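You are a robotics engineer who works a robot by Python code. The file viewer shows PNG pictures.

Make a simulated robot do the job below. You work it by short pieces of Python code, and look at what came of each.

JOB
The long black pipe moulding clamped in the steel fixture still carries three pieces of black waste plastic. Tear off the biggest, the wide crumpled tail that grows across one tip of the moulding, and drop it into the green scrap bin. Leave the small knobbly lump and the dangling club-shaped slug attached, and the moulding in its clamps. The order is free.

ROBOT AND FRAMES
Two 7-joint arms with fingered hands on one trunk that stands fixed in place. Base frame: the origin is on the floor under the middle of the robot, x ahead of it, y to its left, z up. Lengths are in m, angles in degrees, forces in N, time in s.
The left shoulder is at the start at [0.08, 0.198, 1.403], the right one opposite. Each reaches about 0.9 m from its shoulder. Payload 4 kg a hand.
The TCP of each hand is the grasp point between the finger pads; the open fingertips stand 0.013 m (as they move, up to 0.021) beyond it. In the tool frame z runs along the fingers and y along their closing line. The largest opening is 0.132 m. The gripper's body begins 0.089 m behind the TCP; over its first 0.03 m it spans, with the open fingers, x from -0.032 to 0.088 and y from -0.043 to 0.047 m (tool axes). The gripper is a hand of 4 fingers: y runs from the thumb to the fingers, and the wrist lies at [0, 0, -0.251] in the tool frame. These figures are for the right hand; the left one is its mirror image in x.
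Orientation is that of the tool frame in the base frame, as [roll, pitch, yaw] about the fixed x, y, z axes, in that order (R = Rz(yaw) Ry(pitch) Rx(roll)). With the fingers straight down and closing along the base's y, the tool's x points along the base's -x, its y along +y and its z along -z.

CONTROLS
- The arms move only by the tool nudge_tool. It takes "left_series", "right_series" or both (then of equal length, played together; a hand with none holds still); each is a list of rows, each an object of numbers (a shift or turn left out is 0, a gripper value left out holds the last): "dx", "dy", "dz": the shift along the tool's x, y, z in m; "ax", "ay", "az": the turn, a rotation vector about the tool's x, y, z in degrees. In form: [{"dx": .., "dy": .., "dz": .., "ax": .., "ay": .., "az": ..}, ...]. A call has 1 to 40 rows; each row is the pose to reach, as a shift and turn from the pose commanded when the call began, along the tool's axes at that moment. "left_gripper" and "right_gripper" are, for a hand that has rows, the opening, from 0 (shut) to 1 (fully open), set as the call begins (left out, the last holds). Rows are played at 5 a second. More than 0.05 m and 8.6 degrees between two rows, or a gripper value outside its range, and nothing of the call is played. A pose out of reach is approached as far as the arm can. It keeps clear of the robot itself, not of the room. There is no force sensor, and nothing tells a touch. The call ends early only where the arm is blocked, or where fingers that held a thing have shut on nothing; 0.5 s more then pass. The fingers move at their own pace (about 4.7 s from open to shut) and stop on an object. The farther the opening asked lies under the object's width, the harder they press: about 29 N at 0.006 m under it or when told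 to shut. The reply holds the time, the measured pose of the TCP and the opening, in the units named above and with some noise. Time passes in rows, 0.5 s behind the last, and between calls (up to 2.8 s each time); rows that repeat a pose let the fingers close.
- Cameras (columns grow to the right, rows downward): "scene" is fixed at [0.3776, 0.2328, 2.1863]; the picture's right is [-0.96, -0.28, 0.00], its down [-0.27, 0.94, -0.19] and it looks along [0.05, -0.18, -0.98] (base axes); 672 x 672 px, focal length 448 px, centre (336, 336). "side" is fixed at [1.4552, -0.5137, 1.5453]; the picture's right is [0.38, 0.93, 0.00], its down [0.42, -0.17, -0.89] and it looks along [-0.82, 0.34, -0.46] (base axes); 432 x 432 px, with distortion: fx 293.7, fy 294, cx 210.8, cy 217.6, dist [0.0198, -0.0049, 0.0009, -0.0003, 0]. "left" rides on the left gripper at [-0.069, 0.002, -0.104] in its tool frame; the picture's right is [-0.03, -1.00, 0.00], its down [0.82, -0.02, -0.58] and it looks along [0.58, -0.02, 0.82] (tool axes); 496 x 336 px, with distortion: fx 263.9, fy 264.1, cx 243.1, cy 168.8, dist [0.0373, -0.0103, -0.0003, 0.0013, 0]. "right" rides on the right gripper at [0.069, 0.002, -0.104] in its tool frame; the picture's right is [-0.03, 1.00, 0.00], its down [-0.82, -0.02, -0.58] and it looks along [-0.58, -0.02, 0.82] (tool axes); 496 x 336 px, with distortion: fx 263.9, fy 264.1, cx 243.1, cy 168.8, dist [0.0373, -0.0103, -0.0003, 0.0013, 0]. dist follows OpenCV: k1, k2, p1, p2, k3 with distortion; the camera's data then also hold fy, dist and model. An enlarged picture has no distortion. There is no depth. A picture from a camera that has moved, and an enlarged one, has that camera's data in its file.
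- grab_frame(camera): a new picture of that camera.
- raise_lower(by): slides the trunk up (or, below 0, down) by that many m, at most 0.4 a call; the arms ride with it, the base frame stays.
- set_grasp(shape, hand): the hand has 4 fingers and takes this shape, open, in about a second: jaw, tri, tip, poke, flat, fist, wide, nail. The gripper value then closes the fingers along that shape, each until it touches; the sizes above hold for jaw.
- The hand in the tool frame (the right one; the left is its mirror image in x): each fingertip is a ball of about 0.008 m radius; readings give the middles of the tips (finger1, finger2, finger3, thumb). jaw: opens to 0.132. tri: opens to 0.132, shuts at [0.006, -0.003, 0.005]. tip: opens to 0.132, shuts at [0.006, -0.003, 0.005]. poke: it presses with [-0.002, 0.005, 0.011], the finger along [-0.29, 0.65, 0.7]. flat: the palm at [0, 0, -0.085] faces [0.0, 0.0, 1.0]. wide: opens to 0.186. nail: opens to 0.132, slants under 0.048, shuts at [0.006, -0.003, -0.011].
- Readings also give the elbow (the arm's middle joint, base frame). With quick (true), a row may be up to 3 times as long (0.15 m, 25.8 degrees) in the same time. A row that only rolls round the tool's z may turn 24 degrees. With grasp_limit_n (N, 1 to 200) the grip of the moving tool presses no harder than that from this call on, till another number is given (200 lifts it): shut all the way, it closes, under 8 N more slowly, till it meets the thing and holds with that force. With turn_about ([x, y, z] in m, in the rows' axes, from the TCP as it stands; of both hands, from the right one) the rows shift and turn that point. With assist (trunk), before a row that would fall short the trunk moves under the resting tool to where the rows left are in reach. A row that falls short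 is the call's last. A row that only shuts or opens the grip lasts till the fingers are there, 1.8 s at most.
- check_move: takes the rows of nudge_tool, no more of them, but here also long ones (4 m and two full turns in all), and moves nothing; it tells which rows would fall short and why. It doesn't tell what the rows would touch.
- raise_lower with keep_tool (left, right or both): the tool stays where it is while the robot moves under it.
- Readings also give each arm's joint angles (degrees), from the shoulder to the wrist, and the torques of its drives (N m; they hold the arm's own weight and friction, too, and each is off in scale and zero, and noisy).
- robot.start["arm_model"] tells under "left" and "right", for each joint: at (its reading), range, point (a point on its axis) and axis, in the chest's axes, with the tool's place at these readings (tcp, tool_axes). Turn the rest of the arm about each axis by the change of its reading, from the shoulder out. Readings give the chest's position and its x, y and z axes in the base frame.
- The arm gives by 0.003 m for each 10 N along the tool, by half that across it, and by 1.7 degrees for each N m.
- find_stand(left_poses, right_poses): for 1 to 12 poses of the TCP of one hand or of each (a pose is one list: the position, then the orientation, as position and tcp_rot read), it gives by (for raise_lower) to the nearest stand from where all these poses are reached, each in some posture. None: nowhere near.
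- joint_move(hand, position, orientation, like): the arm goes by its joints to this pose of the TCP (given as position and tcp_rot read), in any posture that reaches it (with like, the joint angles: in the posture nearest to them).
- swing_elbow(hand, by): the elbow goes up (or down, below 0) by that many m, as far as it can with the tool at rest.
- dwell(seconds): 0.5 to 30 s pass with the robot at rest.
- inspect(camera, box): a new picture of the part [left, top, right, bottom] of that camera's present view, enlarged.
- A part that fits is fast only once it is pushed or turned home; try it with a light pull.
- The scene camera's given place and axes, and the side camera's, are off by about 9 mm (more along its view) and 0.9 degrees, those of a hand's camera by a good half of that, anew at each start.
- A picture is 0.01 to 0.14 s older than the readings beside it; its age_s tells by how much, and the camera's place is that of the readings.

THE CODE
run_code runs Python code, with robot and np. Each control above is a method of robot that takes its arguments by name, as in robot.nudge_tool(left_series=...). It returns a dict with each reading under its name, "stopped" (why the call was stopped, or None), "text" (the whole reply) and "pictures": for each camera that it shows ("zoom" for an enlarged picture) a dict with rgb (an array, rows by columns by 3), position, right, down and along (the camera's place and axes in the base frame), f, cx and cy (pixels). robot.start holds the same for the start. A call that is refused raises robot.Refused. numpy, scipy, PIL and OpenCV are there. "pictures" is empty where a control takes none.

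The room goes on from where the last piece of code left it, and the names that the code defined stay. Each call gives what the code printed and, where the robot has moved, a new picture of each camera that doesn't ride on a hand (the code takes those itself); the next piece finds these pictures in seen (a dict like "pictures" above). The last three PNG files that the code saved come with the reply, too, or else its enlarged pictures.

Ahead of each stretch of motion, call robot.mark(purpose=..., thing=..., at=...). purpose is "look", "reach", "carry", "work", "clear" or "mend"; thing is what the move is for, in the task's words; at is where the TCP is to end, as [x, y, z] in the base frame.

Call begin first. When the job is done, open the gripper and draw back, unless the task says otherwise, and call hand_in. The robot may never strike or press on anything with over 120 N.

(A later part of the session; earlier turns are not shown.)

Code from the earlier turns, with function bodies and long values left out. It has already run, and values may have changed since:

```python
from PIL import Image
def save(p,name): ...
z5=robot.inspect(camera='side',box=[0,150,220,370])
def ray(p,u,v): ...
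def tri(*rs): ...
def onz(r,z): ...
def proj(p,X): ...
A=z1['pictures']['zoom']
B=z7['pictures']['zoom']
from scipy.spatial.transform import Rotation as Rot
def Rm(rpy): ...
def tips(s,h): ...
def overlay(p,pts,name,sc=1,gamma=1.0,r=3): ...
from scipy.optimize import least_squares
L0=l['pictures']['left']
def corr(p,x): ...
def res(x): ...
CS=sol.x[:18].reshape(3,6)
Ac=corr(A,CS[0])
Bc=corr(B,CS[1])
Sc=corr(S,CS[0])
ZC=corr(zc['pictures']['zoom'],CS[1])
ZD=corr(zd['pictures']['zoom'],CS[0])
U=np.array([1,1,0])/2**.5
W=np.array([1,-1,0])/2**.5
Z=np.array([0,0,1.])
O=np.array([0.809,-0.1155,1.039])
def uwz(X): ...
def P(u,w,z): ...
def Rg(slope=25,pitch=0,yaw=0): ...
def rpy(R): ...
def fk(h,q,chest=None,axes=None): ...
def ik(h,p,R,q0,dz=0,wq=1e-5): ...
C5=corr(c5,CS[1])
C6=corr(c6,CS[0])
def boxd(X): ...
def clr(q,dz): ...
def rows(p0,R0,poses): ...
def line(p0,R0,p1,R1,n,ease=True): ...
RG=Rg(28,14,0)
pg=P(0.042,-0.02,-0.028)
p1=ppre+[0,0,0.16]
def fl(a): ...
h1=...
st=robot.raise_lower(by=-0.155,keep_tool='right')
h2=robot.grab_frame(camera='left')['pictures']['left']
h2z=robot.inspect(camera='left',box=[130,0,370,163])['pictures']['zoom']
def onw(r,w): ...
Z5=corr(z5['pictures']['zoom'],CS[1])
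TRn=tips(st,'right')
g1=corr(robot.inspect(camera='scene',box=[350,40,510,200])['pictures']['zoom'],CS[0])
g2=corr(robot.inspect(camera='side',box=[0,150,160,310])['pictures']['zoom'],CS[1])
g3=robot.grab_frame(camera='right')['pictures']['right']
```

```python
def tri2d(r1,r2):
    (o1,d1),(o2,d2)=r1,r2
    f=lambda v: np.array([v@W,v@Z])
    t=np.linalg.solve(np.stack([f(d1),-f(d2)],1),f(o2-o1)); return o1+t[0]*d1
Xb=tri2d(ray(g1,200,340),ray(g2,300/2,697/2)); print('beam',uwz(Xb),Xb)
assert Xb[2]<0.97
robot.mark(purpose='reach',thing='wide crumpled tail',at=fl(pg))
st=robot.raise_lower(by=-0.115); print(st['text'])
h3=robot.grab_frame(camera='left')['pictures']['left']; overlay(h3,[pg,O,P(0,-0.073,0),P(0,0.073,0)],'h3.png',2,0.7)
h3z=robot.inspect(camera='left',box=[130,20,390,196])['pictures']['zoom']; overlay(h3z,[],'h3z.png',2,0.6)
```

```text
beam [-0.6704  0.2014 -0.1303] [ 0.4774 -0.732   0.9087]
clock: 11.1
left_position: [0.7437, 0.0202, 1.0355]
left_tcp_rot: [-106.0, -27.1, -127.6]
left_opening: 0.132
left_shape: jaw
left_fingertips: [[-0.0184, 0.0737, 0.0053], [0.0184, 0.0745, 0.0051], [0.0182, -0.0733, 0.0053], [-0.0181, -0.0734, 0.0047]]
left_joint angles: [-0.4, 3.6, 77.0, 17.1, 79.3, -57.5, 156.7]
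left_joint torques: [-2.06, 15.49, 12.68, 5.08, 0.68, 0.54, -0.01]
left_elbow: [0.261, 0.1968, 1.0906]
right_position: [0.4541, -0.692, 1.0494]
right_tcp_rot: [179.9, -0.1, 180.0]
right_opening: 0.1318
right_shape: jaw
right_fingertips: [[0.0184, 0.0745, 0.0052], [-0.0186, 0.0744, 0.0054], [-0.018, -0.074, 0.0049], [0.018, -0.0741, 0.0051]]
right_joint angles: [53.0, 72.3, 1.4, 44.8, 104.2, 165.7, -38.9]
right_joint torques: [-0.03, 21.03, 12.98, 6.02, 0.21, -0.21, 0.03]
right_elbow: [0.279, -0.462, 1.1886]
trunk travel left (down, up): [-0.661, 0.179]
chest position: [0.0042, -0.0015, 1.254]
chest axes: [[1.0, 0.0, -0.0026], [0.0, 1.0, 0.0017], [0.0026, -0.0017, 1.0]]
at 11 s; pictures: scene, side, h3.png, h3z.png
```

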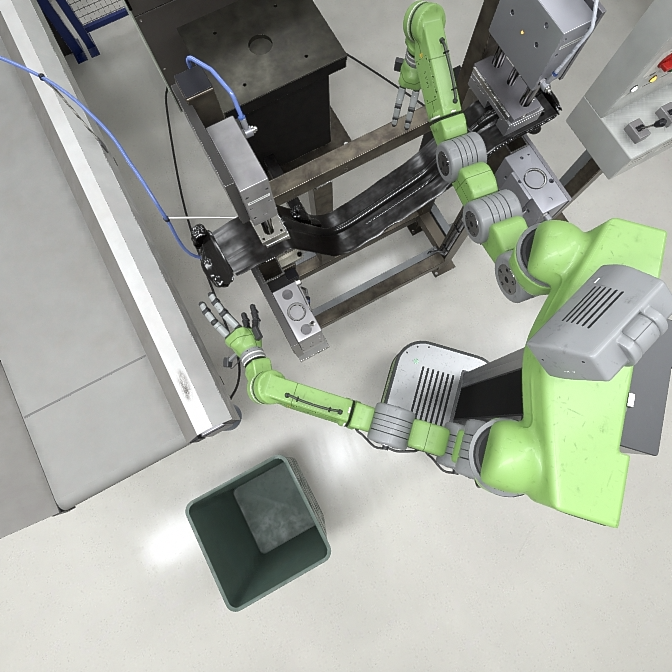

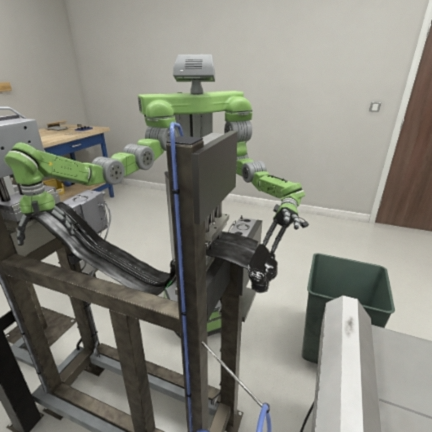

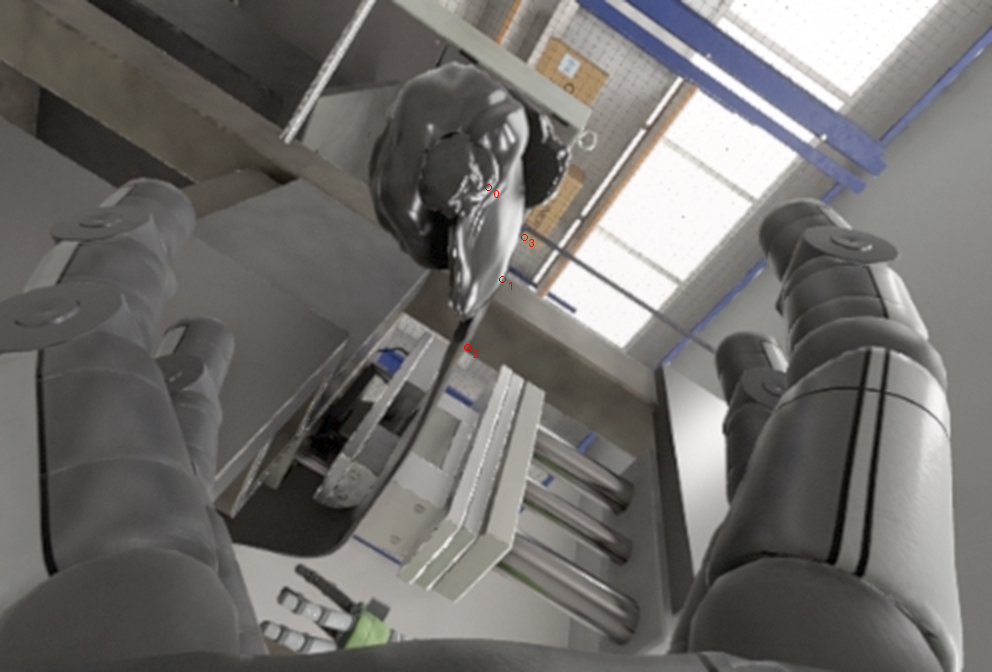

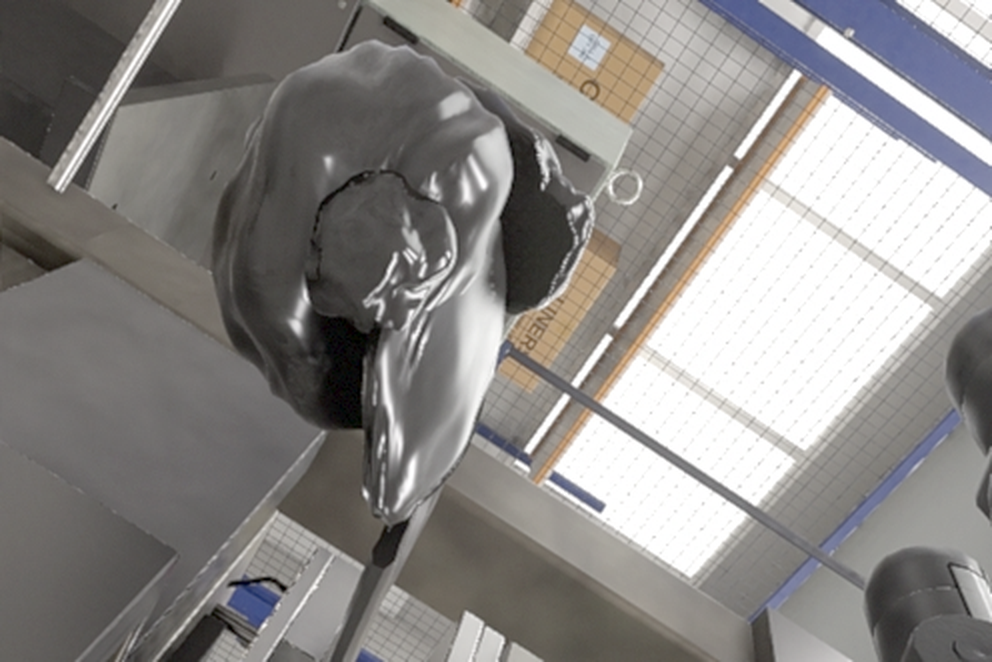

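```python
def corrh(p,x):
    M=np.stack([p['right'],p['down'],p['along']],1)
    return corr(p,np.r_[M@x[:3],M@x[3:]])
ties2=[[(h1,(78/2,103/2)),(h2,(208/2,184/2)),(h3z,(392/2,563/2)),(None,ray(Ac,375,479)),(None,ray(Bc,200,68.5))],
[(h1,(220,221.5)),(h2,(523/2,244)),(None,ray(ZD,316,543)),(None,ray(ZC,206,183.5))],
[(h1,(342.5,295)),(None,ray(ZD,267,438)),(None,ray(ZC,210.5,51))],
[(h1,(259,134)),(h2,(281,150.5)),(h3,(332,182)),(None,ray(ZC,238/2,549/2))],
[(h2,(144.5,250)),(h3,(227.5,300.5)),(None,ray(C6,224,170)),(None,ray(C5,174,116.5))],
[(h1,(179,137)),(h2,(209,156)),(h3,(272.5,196)),(None,ray(C5,136/2,496/2))],
[(L0,(412,58)),(None,ray(C6,431,580)),(None,ray(C5,258,189.5))]]
def res2(x):
    r=[]
    for t in ties2:
        rs=[uv if p is None else ray(corrh(p,x),*uv) for p,uv in t]
        X,_=tri(*rs)
        for o,d in rs: r+=list(np.cross(X-o,d)/0.0015)
    return np.r_[r,x[:3]/0.004,x[3:]/0.007]
s2=least_squares(res2,np.zeros(6)); HC=s2.x; print(HC,np.abs(s2.fun).max())
H3=corrh(h3z,HC);H2=corrh(h2,HC)
sil=[ray(H3,u/2,v/2) for u,v in [(370,42),(300,68),(255,125),(222,195),(214,270),(235,345),(280,398),(330,428),(430,60),(480,100),(510,150)]]
sil+=[ray(Bc,u/2.3,v/2.3) for u,v in [(722,450),(722,520),(720,600),(690,655),(650,685),(615,708),(695,405)]]
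sil+=[ray(Ac,u/1.5,v/1.5) for u,v in [(256,515),(260,610),(272,670),(305,730),(345,780),(385,815),(440,820),(490,812),(503,785)]]
sil+=[ray(H2,u/2,v/2) for u,v in [(105,5),(120,45),(150,80),(175,98)]]
def ell(x): 
    c=P(*x[:3]); M=np.stack([U,-W,Z],1)@Rot.from_rotvec(x[6:9]).as_matrix(); return c,M,x[3:6]
def res3(x):
    c,M,a=ell(x); r=[]
    for o,d in sil:
        oo=M.T@(o-c)/a; dd=M.T@d/a; dd/=np.linalg.norm(dd)
        r.append((np.linalg.norm(np.cross(oo,dd))-1)/0.05)
    return np.r_[r,(x[3:6]-[0.04,0.065,0.03])/0.02,(x[6:9]-[0,0.5,0])/0.3]
s3=least_squares(res3,[0.04,0,-0.045,0.04,0.065,0.03,0,0.5,0]); print(s3.x,s3.fun.round(1))
c,M,a=ell(s3.x); print('centre',c,'in tool axes from pg',RG.T@(c-pg)); print(RG.T@M)
print('roll near tip',uwz(tri(ray(H3,385/2,525/2),ray(Ac,537/1.5,700/1.5))[0]))
print('small lump',tri(ray(H3,383/2,250/2),ray(Ac,275,515),ray(Bc,565/2,315/2)))
print('knob',tri(ray(H3,530/2,230/2),ray(Ac,163,232),ray(Bc,385/2,555/2)))
```

```text
[ 0.0051  0.0009  0.005  -0.0026  0.0133 -0.0004] 10.268723736730637
[ 0.0379 -0.0008 -0.0346  0.0427  0.0673  0.0284 -0.1258  0.6107 -0.0943] [ 0.4 -0.1 -0.6 -0.   0.6  0.8  0.5  0.6  0.2  0.6  0.9  0.  -1.3  0.1
  0.2 -0.2  0.3 -0.6 -1.  -1.1  0.1 -0.   0.2  0.9 -0.   1.5  0.9 -2.
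 -1.2 -0.8 -0.9  0.1  0.1 -0.1 -0.4  0.4 -0.3]
centre [ 0.8352 -0.0882  1.0044] in tool axes from pg [0.0028 0.0035 0.0202]
[[-0.9632 -0.2235 -0.1495]
 [ 0.0747  0.3117 -0.9472]
 [ 0.2583 -0.9235 -0.2835]]
roll near tip [ 0.0029 -0.0611 -0.0009]
small lump (array([ 0.8068, -0.0432,  1.0097]), [0.0020249595790372828, 0.0008286178616551888, 0.0014570799281015106])
knob (array([ 0.9004, -0.1559,  1.0323]), [0.0036629618931816664, 0.0029774154566511953, 0.002087499351852157])
at 11 s; pictures: none, as the robot has not moved
```

```python
for i,t in enumerate(ties2):
    print(i,np.round(tri(*[uv if p is None else ray(corrh(p,HC),*uv) for p,uv in t])[1],4))
s2=least_squares(res2,np.zeros(6),loss='cauchy'); HC=s2.x; print(HC)
H3=corrh(h3z,HC);H2=corrh(h2,HC)
sil[:11]=[ray(H3,u/2,v/2) for u,v in [(370,42),(300,68),(255,125),(222,195),(214,270),(235,345),(280,398),(330,428),(430,60),(480,100),(510,150)]]
sil[-4:]=[ray(H2,u/2,v/2) for u,v in [(105,5),(120,45),(150,80),(175,98)]]
s3=least_squares(res3,s3.x); print(s3.x,s3.fun.round(1))
pc=np.array(st['left_position']);Rc=Rm(st['left_tcp_rot'])
RG=Rg(32,11,0); pg=P(0.037,-0.006,-0.033)
mid=pg-0.075*RG[:,2]
path=line(pc,Rc,mid,RG,4,False)+line(mid,RG,pg,RG,6,False)
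bend=[(O+Rot.from_rotvec(W*np.radians(a)).as_matrix()@(pg-O),Rot.from_rotvec(W*np.radians(a)).as_matrix()@RG) for a in range(8,100,8)]
print(robot.check_move(left_series=rows(pc,Rc,path+bend))['text'])
q=np.array(st['left_joint angles'])
for p,R in [path[3],path[-1]]+bend[1::2]:
    q,e=ik('left',p,R,q,-0.15); print(uwz(p),q.round(),round(e,4),clr(q,-0.15))
```

```text
0 [0.0026 0.0024 0.003  0.0065 0.0015]
1 [0.0031 0.0041 0.0058 0.0006]
2 [0.0034 0.0043 0.0019]
3 [0.0023 0.0024 0.0003 0.0008]
4 [0.0126 0.0152 0.0164 0.0058]
5 [0.001  0.0006 0.0013 0.002 ]
6 [0.0016 0.0015 0.0006]
[ 0.0018  0.005  -0.0017 -0.0043  0.006  -0.    ]
[ 0.03    0.0052 -0.0386  0.046   0.0741  0.0324 -0.1066  0.3898 -0.2206] [-0.1 -0.  -0.4  0.1  0.5  0.5  0.1  0.5 -0.6 -0.5 -0.1  0.2 -1.   0.4
  0.6 -0.1 -0.2 -0.1  0.   0.2  0.8  0.2  0.1  0.5 -0.3  0.7 -0.2 -0.4
 -0.  -0.4 -1.   0.3  0.5  0.1 -0.4 -0.4 -0.7]
every row is in reach
left fingertips at the last pose, as now bent (base frame): [[0.872, -0.033, 1.061], [0.864, -0.046, 1.029], [0.789, -0.156, 1.094], [0.797, -0.142, 1.126]]
[ 0.037  -0.0796 -0.0187] [ -6.  17.  61.  14.  83. -48. 151.] 0.0 ([0.193, 0.104, 0.1], np.float64(1.093))
[ 0.037 -0.006 -0.033] [-11.  43.  30.  13.  88. -40. 140.] 0.0 ([0.139, 0.074, 0.092], np.float64(1.114))
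[ 0.0447 -0.006  -0.0215] [-11.  40.  31.  17.  81. -37. 130.] 0.0 ([0.139, 0.075, 0.096], np.float64(1.106))
[ 0.0489 -0.006  -0.0084] [-12.  38.  32.  23.  75. -34. 120.] 0.0 ([0.138, 0.076, 0.098], np.float64(1.095))
[ 0.0493 -0.006   0.0054] [-13.  35.  32.  28.  71. -32. 108.] 0.0 ([0.136, 0.074, 0.098], np.float64(1.084))
[ 0.0459 -0.006   0.0188] [-13.  34.  30.  34.  67. -29.  96.] 0.0 ([0.133, 0.072, 0.094], np.float64(1.072))
[ 0.0389 -0.006   0.0307] [-14.  33.  26.  41.  66. -27.  81.] 0.0 ([0.131, 0.067, 0.088], np.float64(1.059))
[ 0.029  -0.006   0.0402] [-15.  33.  21.  47.  67. -25.  64.] 0.0 ([0.128, 0.062, 0.081], np.float64(1.046))
at 11 s; pictures: scene, side
```

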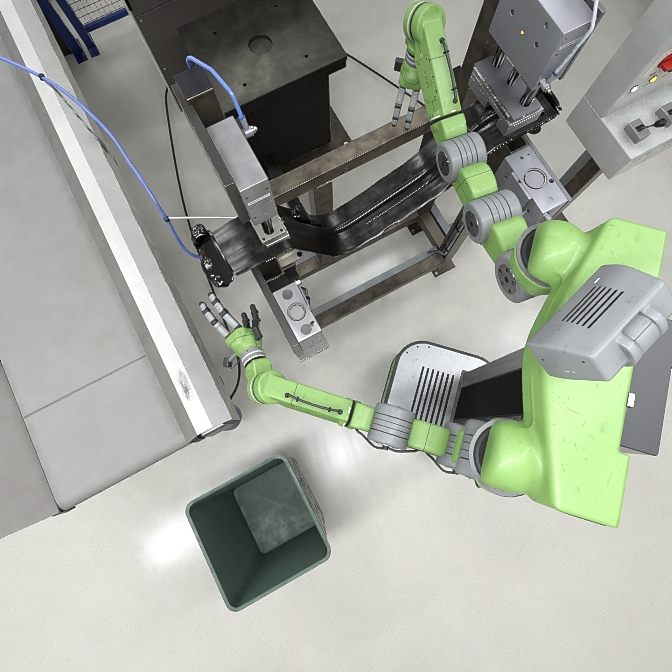

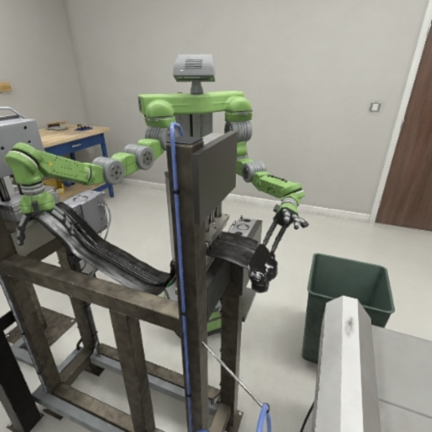

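```python
RG=Rg(28,13,0); pg=P(0.036,-0.008,-0.035)
mid=pg-0.075*RG[:,2]
path=line(pc,Rc,mid,RG,3,False)+[(pg-d*RG[:,2],RG) for d in (0.053,0.033,0.017,0.006,0)]
robot.mark(purpose='reach',thing='wide crumpled tail',at=fl(pg))
st=robot.nudge_tool(left_series=rows(pc,Rc,path),left_gripper=0.82); 
def brief(s):
    print({k:s[k] for k in s if k.startswith('left') or k in('stopped','clock','chest position','right_position')})
    print([t for t in s['text'].split('\n') if not t.startswith(('left_','right_','clock','chest','trunk'))], 'uwz',uwz(s['left_position']))
brief(st); st_free=st
cp,cR=pg.copy(),RG.copy()
def look():
    global hh,sz,dz_
    hh=robot.grab_frame(camera='left')['pictures']['left']; overlay(hh,[],'hh.png',2,0.65)
    sz=corr(robot.inspect(camera='scene',box=[160,200,300,340])['pictures']['zoom'],CS[0]); overlay(sz,[],'sz.png',1,0.7)
    dz_=corr(robot.inspect(camera='side',box=[205,195,315,305])['pictures']['zoom'],CS[1]); overlay(dz_,[],'dz.png',1.7,0.7)
look()
```

```text
{'stopped': None, 'clock': 13.2, 'left_position': [0.8303, -0.0857, 1.0029], 'left_tcp_rot': [-104.8, -26.9, -127.9], 'left_opening': 0.1063, 'left_shape': 'jaw', 'left_fingertips': [[-0.0172, 0.0621, 0.005], [0.0175, 0.0624, 0.0053], [0.0174, -0.0618, 0.0051], [-0.0173, -0.0621, 0.0059]], 'left_joint angles': [-10.6, 40.6, 34.6, 11.8, 82.3, -41.0, 141.8], 'left_joint torques': [-2.25, 20.55, 12.47, 5.01, 0.5, 0.27, 0.14], 'left_elbow': [0.3554, 0.1466, 1.1119], 'right_position': [0.4535, -0.6919, 1.0479], "left joints allow a turn about the tool's z of": [330.0, -40.0], 'chest position': [0.0035, -0.0021, 1.2473]}
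["left joints allow a turn about the tool's z of: [330.0, -40.0]"] uwz [ 0.0361 -0.006  -0.0361]
at 13 s; pictures: scene, side, hh.png, sz.png, dz.png
```

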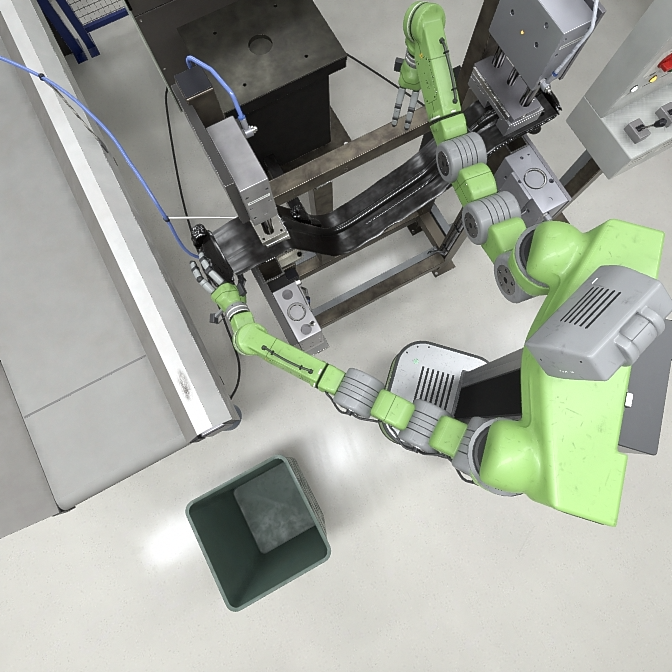

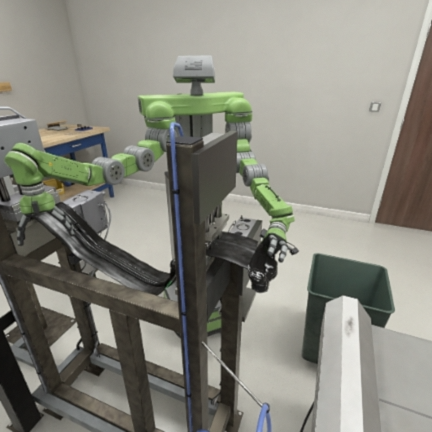

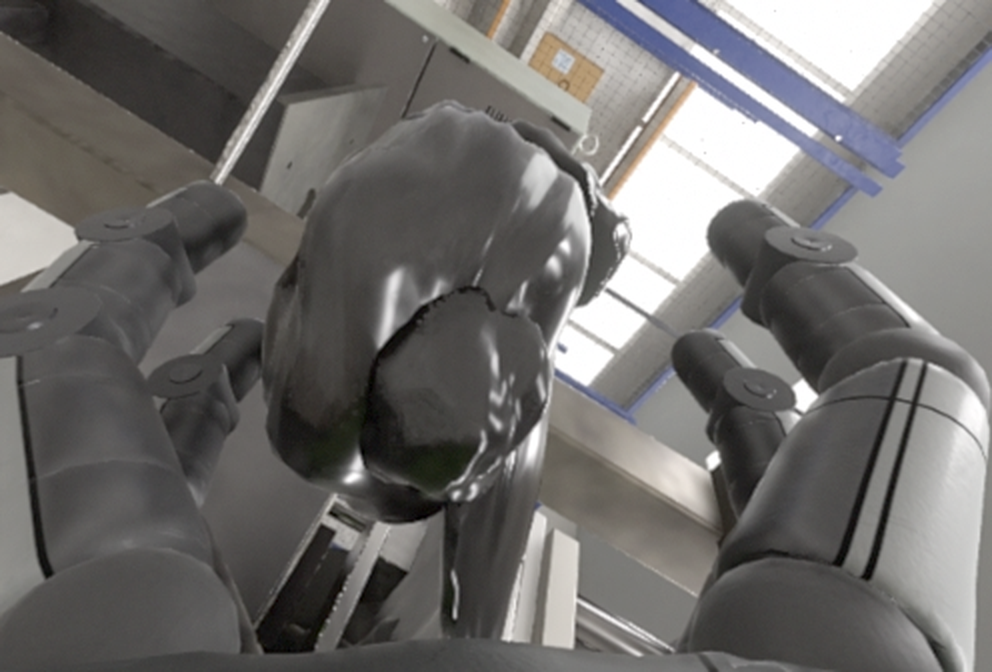

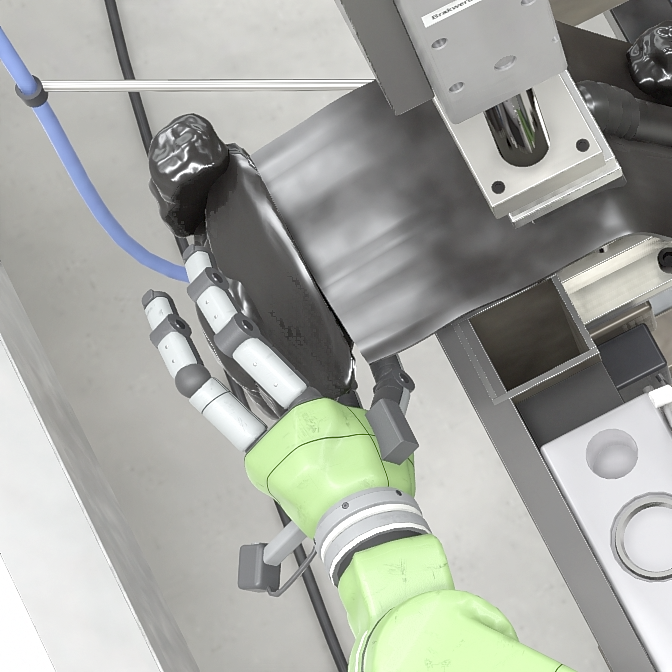

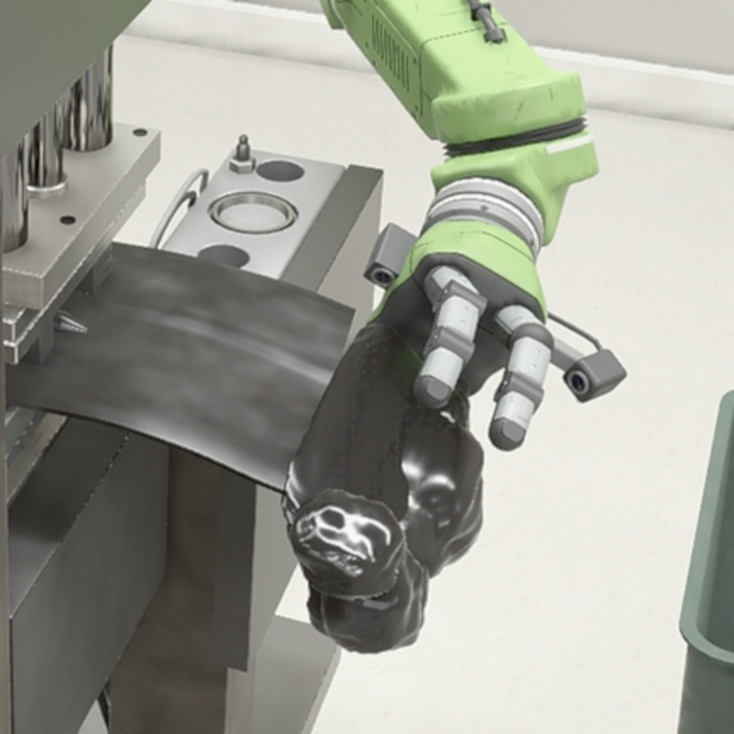

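```python
pg2=cp+cR@np.array([0.001,0.007,0.0])
robot.mark(purpose='reach',thing='wide crumpled tail',at=fl(pg2))
st=robot.nudge_tool(left_series=rows(cp,cR,[((cp+pg2)/2,cR)]+[(pg2,cR)]*9),left_gripper=0.0)
cp=pg2; brief(st); look()
```

```text
{'stopped': None, 'clock': 15.6, 'left_position': [0.8266, -0.0862, 0.9957], 'left_tcp_rot': [-104.8, -26.9, -127.9], 'left_opening': 0.0494, 'left_shape': 'jaw', 'left_fingertips': [[-0.0177, 0.03, 0.004], [0.018, 0.0315, 0.0053], [0.0179, -0.0319, 0.0049], [-0.0181, -0.0333, 0.005]], 'left_joint angles': [-10.8, 39.6, 34.9, 12.3, 82.5, -40.6, 141.3], 'left_joint torques': [-2.16, 20.08, 12.67, 5.51, 0.58, 0.11, 0.15], 'left_elbow': [0.3527, 0.146, 1.1057], 'right_position': [0.4535, -0.6918, 1.0479], "left joints allow a turn about the tool's z of": [330.0, -40.0], 'chest position': [0.0034, -0.002, 1.2473]}
["left joints allow a turn about the tool's z of: [330.0, -40.0]"] uwz [ 0.0332 -0.0083 -0.0433]
at 16 s; pictures: scene, side, hh.png, sz.png, dz.png
```

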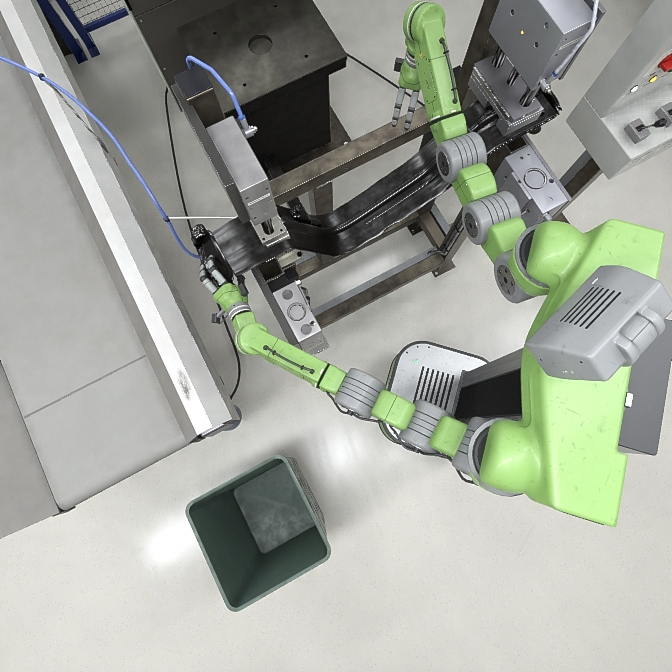

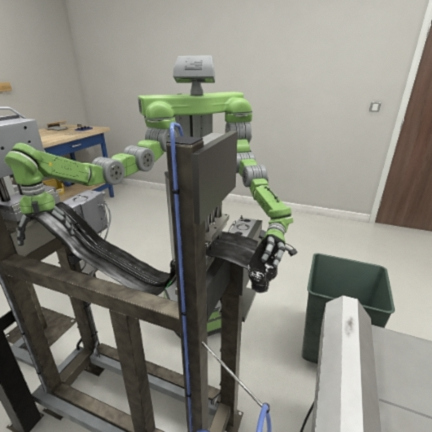

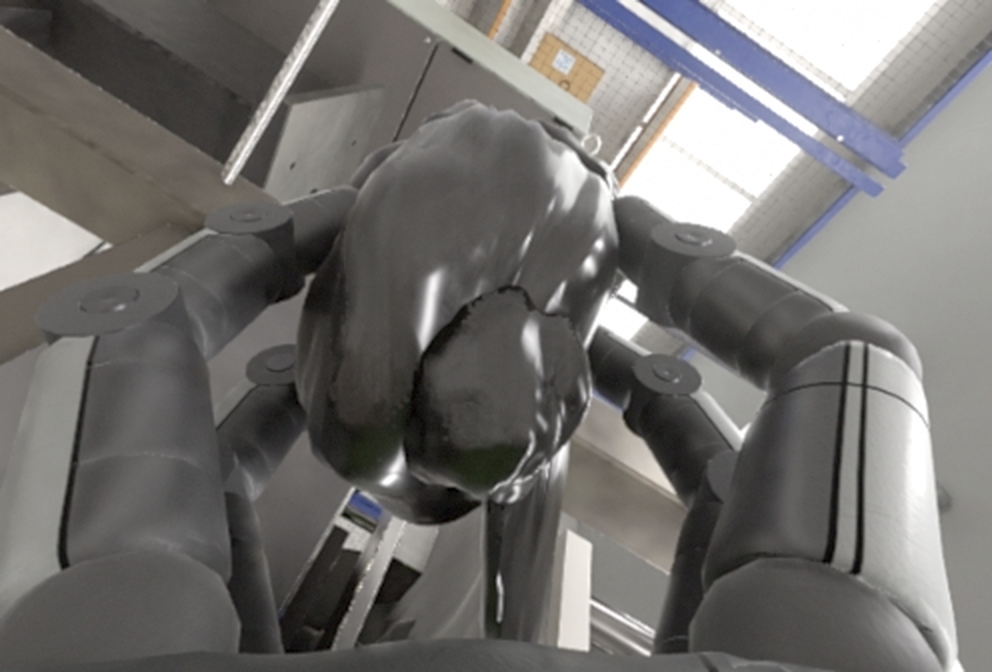

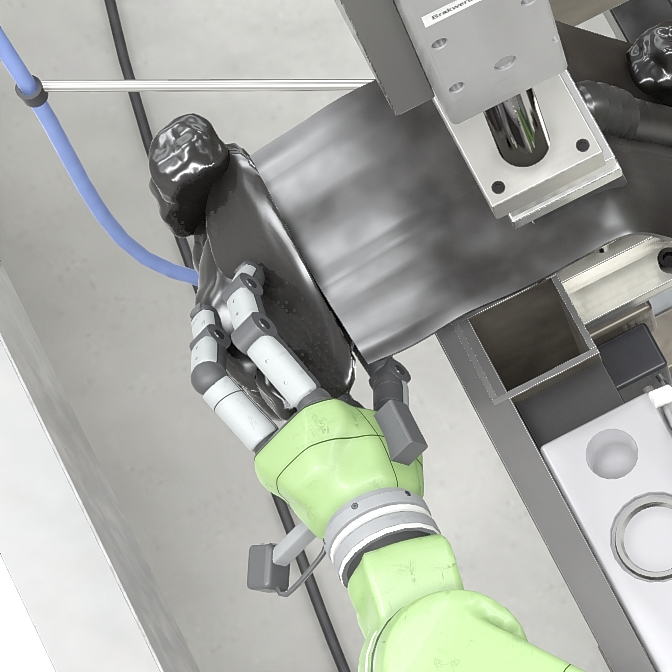

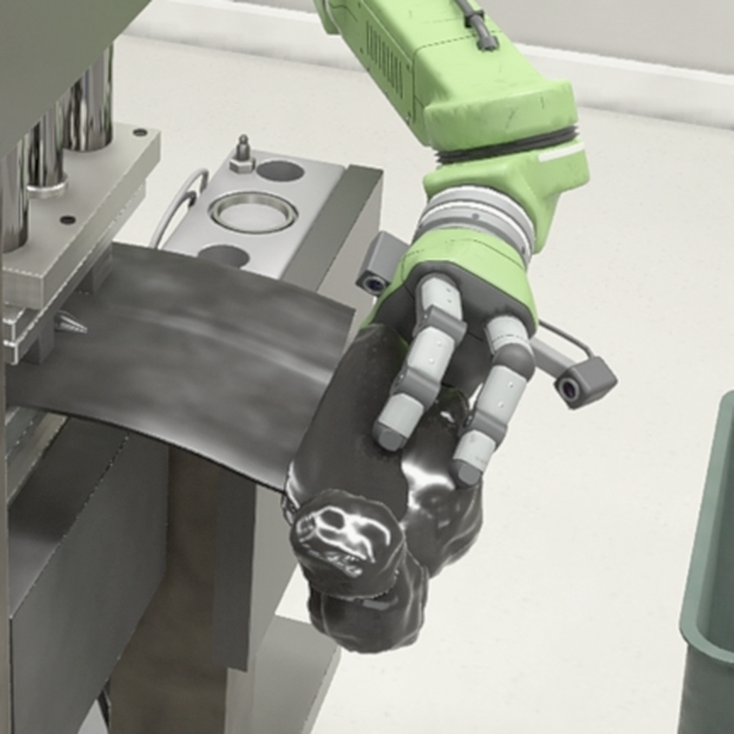

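```python
st_grip=st; gp,gR=cp.copy(),cR.copy(); hh0=hh
def wrench(s,ref=st_free):
    t,Rt,pts,axs=fk('left',s['left_joint angles'],s['chest position'],s['chest axes'])
    J=np.array([np.r_[np.cross(a,t-p),a] for p,a in zip(pts,axs)])
    dt=np.array(s['left_joint torques'])-np.array(ref['left_joint torques'])
    w=1/np.array([.4,.5,.4,.4,.1,.1,.1])
    F=np.linalg.lstsq(J*w[:,None],dt*w,rcond=None)[0]
    return Rt.T@F[:3],Rt.T@F[3:]
def bendpose(a,pull=0):
    Rb=Rot.from_rotvec(W*np.radians(a)).as_matrix(); o=np.cos(np.radians(28))*U-np.sin(np.radians(28))*Z
    return O+Rb@(gp-O+pull*o),Rb@gR
def go(poses,**k):
    global st,cp,cR
    st=robot.nudge_tool(left_series=rows(cp,cR,poses),**k); cp,cR=poses[-1]
    brief(st); print('err tool',cR.T@(np.array(st['left_position'])-cp),Rot.from_matrix(cR.T@Rm(st['left_tcp_rot'])).as_rotvec(degrees=True),'wrench',wrench(st))
poses=[bendpose(a,0.003*a/30) for a in (3,7,12,17,22,27,30)]
robot.mark(purpose='work',thing='wide crumpled tail',at=fl(poses[-1][0]))
go(poses); look()
```

```text
{'stopped': None, 'clock': 17.6, 'left_position': [0.8329, -0.0843, 0.9985], 'left_tcp_rot': [-103.0, -2.0, -129.1], 'left_opening': 0.0344, 'left_shape': 'jaw', 'left_fingertips': [[-0.0177, 0.03, 0.004], [0.018, 0.0215, 0.0031], [0.0178, -0.0258, 0.0038], [-0.0188, -0.0118, -0.0001]], 'left_joint angles': [-12.0, 35.1, 36.0, 19.6, 72.2, -35.2, 125.1], 'left_joint torques': [15.61, 40.08, 29.27, 18.24, -0.55, 6.16, -2.4], 'left_elbow': [0.3415, 0.1413, 1.0913], 'right_position': [0.4558, -0.6956, 1.0475], "left joints allow a turn about the tool's z of": [310.0, -60.0], 'chest position': [0.0053, -0.0066, 1.2477]}
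["left joints allow a turn about the tool's z of: [310.0, -60.0]"] uwz [ 0.039  -0.0052 -0.0405]
err tool [0.0132 0.0199 0.0068] [-1.7527  1.1303 -4.4598] wrench (array([-20.1576, -20.2465, -10.2689]), array([ 0.4732, -1.1322,  2.543 ]))
at 18 s; pictures: scene, side, hh.png, sz.png, dz.png
```

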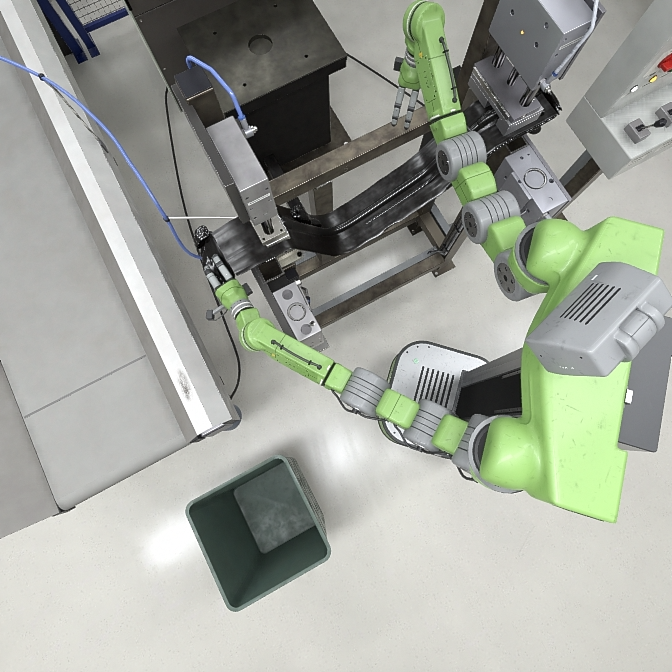

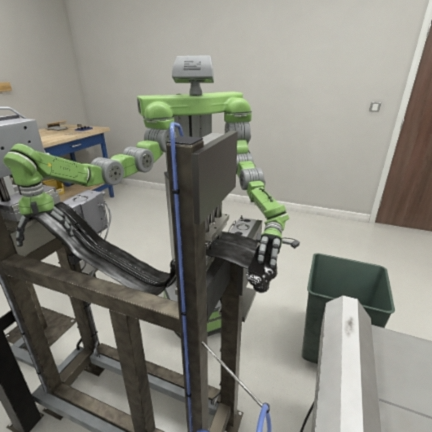

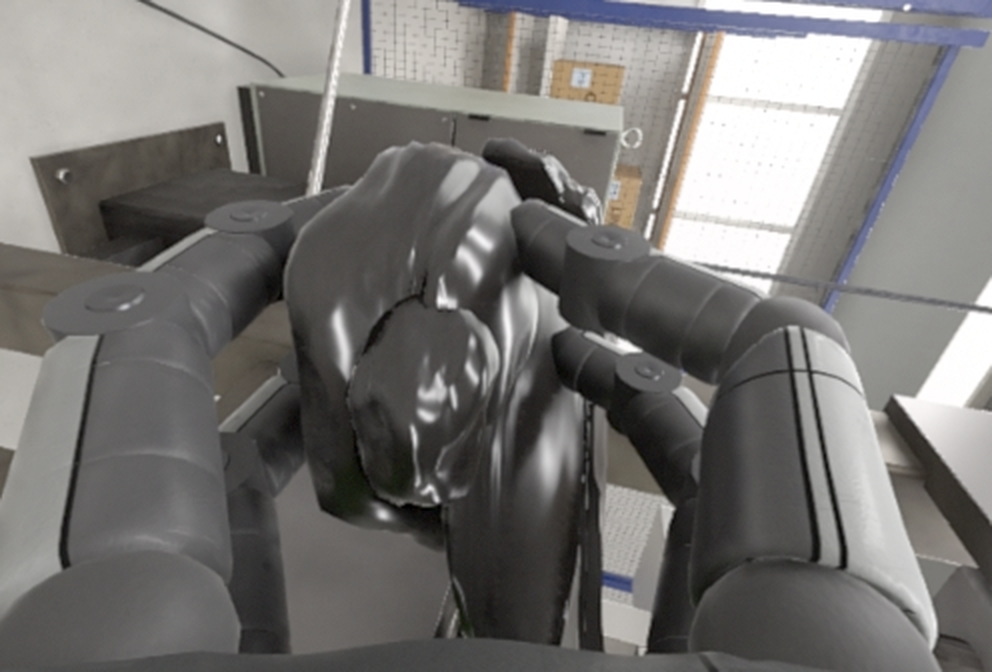

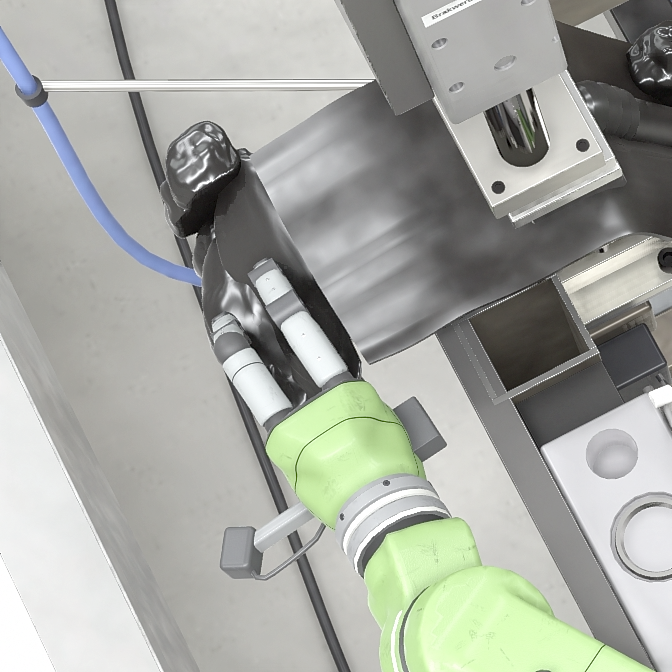

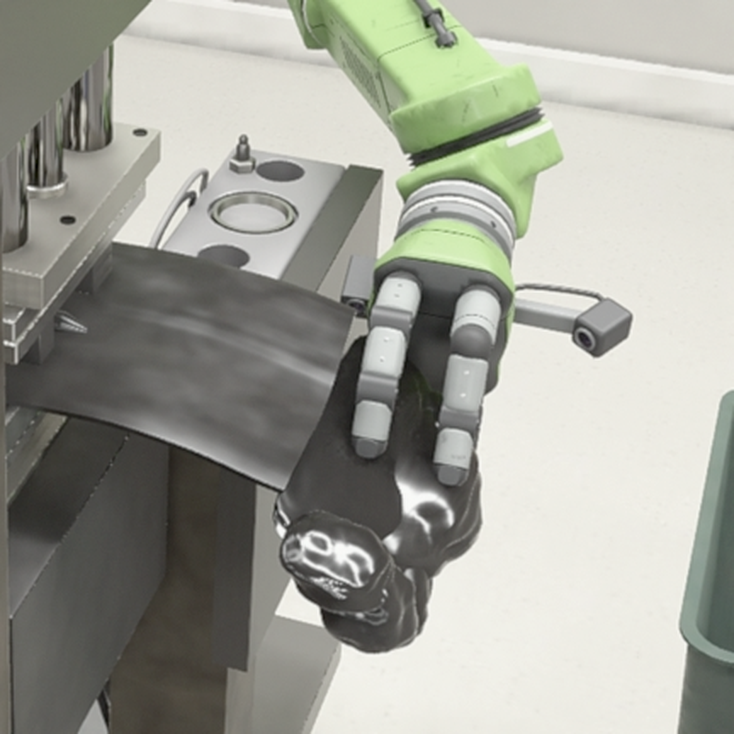

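```python
o=np.cos(np.radians(28))*U-np.sin(np.radians(28))*Z
poses=[(cp+o*d,cR) for d in (0.004,0.009,0.014,0.019,0.024,0.029,0.033)]
robot.mark(purpose='work',thing='wide crumpled tail',at=fl(poses[-1][0]))
go(poses); look()
```

```text
{'stopped': None, 'clock': 19.5, 'left_position': [0.8575, -0.0574, 0.9952], 'left_tcp_rot': [-101.9, 2.2, -129.3], 'left_opening': 0.0294, 'left_shape': 'jaw', 'left_fingertips': [[-0.0179, 0.0017, -0.003], [0.0184, 0.0263, 0.0038], [0.0178, -0.0169, 0.002], [-0.0183, -0.0094, -0.0035]], 'left_joint angles': [-9.6, 45.0, 21.7, 21.2, 79.6, -35.6, 113.0], 'left_joint torques': [4.5, 29.51, 20.03, 10.14, 1.07, 2.94, -0.14], 'left_elbow': [0.3649, 0.1519, 1.0972], 'right_position': [0.4549, -0.6911, 1.0483], "left joints allow a turn about the tool's z of": [290.0, -70.0], 'chest position': [0.0043, -0.0047, 1.2487]}
["left joints allow a turn about the tool's z of: [290.0, -70.0]"] uwz [ 0.0754 -0.0068 -0.0438]
err tool [0.0053 0.0084 0.0037] [-0.639   0.4404 -0.3156] wrench (array([-9.0818, -9.1698, -1.465 ]), array([-0.0877, -0.2862,  0.2634]))
at 20 s; pictures: scene, side, hh.png, sz.png, dz.png
```

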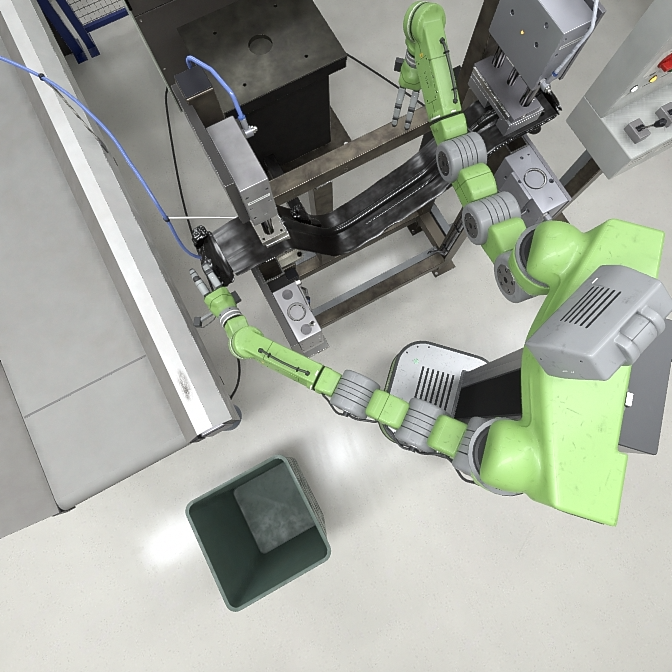

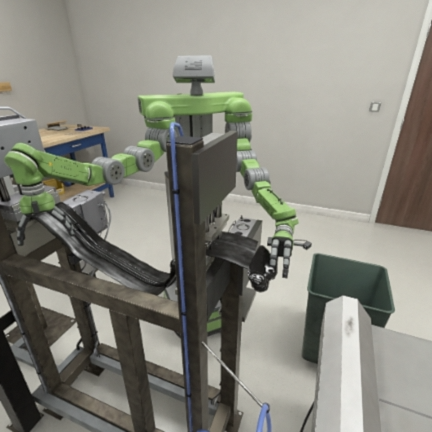

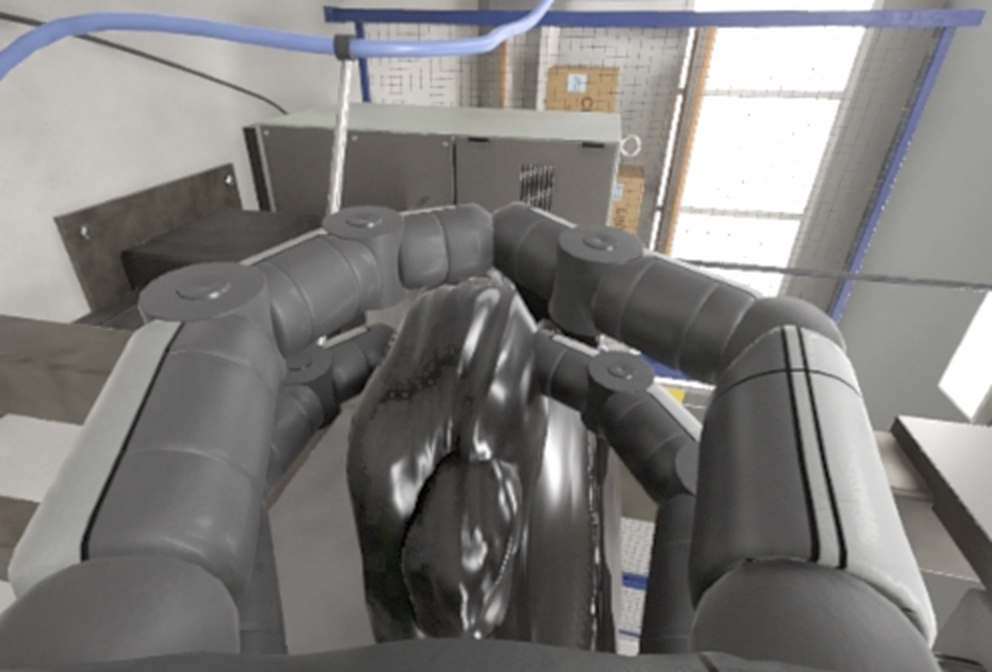

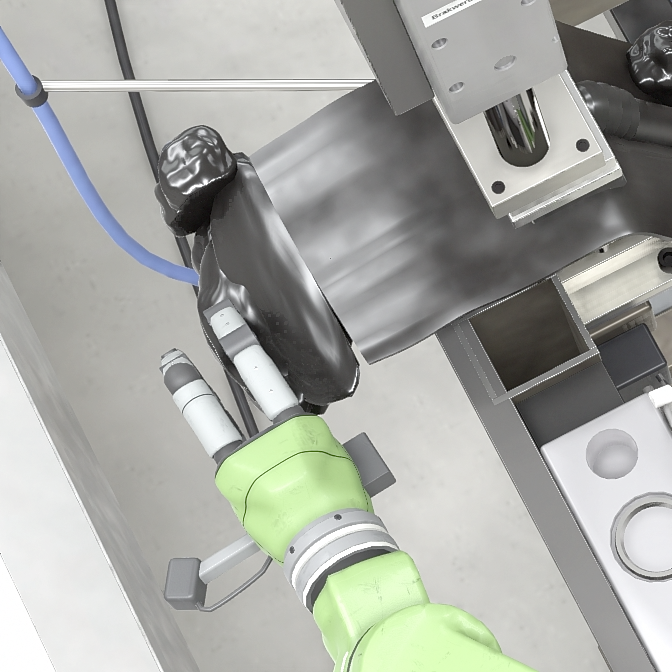

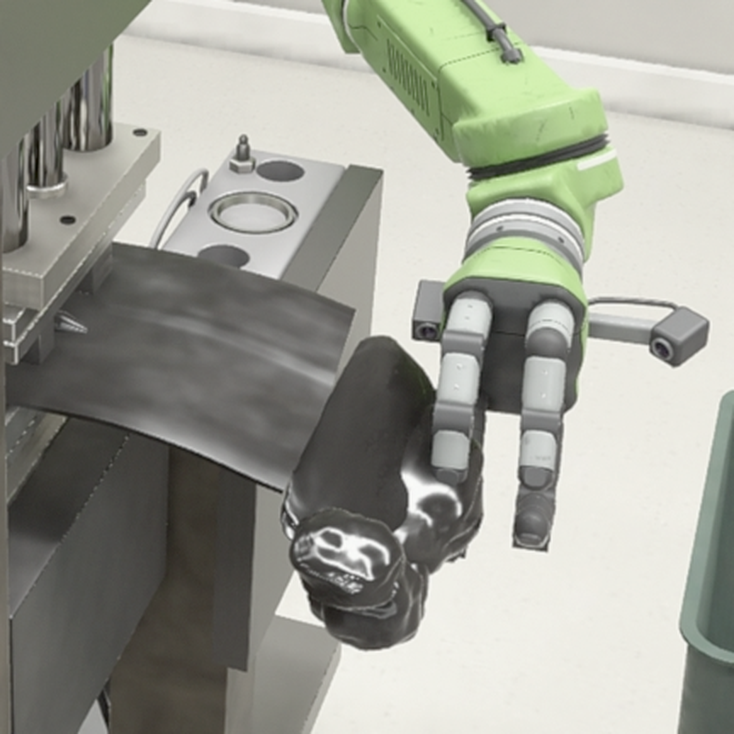

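```python
print(st['chest axes'],st_free['chest axes'])
print(fk('left',st['left_joint angles'],st['chest position'],st['chest axes'])[0],fk('left',st['left_joint angles'],st_free['chest position'],st_free['chest axes'])[0],st['left_position'],cp)
print(fk('left',st_grip['left_joint angles'],st_grip['chest position'],st_grip['chest axes'])[0],st_grip['left_position'],gp)
A2=robot.inspect(camera='scene',box=[170,190,290,310])['pictures']['zoom']
B3=robot.inspect(camera='side',box=[225,230,297,302])['pictures']['zoom']
def cmp(a,b,name,sc):
    g=lambda p:(255*(p['rgb'].mean(2)/255)**0.55).astype(np.uint8)
    im=Image.fromarray(np.stack([g(a),g(b),g(b)],2)); im.resize((int(im.width*sc),int(im.height*sc)),Image.LANCZOS).save(name)
cmp(A,A2,'ca.png',1.4); cmp(B,B3,'cb.png',2.2); overlay(B3,[],'b3.png',2.3,0.5)
```

```text
[[1.0, 0.002, -0.0028], [-0.002, 1.0, 0.0039], [0.0028, -0.0039, 1.0]] [[1.0, 0.0, -0.0033], [0.0, 1.0, 0.0022], [0.0033, -0.0022, 1.0]]
[ 0.8544 -0.0559  0.9987] [ 0.8534 -0.0555  0.9969] [0.8575, -0.0574, 0.9952] [ 0.859  -0.0524  1.0044]
[ 0.8243 -0.0834  0.9986] [0.8266, -0.0862, 0.9957] [ 0.8249 -0.0864  0.9984]
at 22 s; pictures: ca.png, cb.png, b3.png
```

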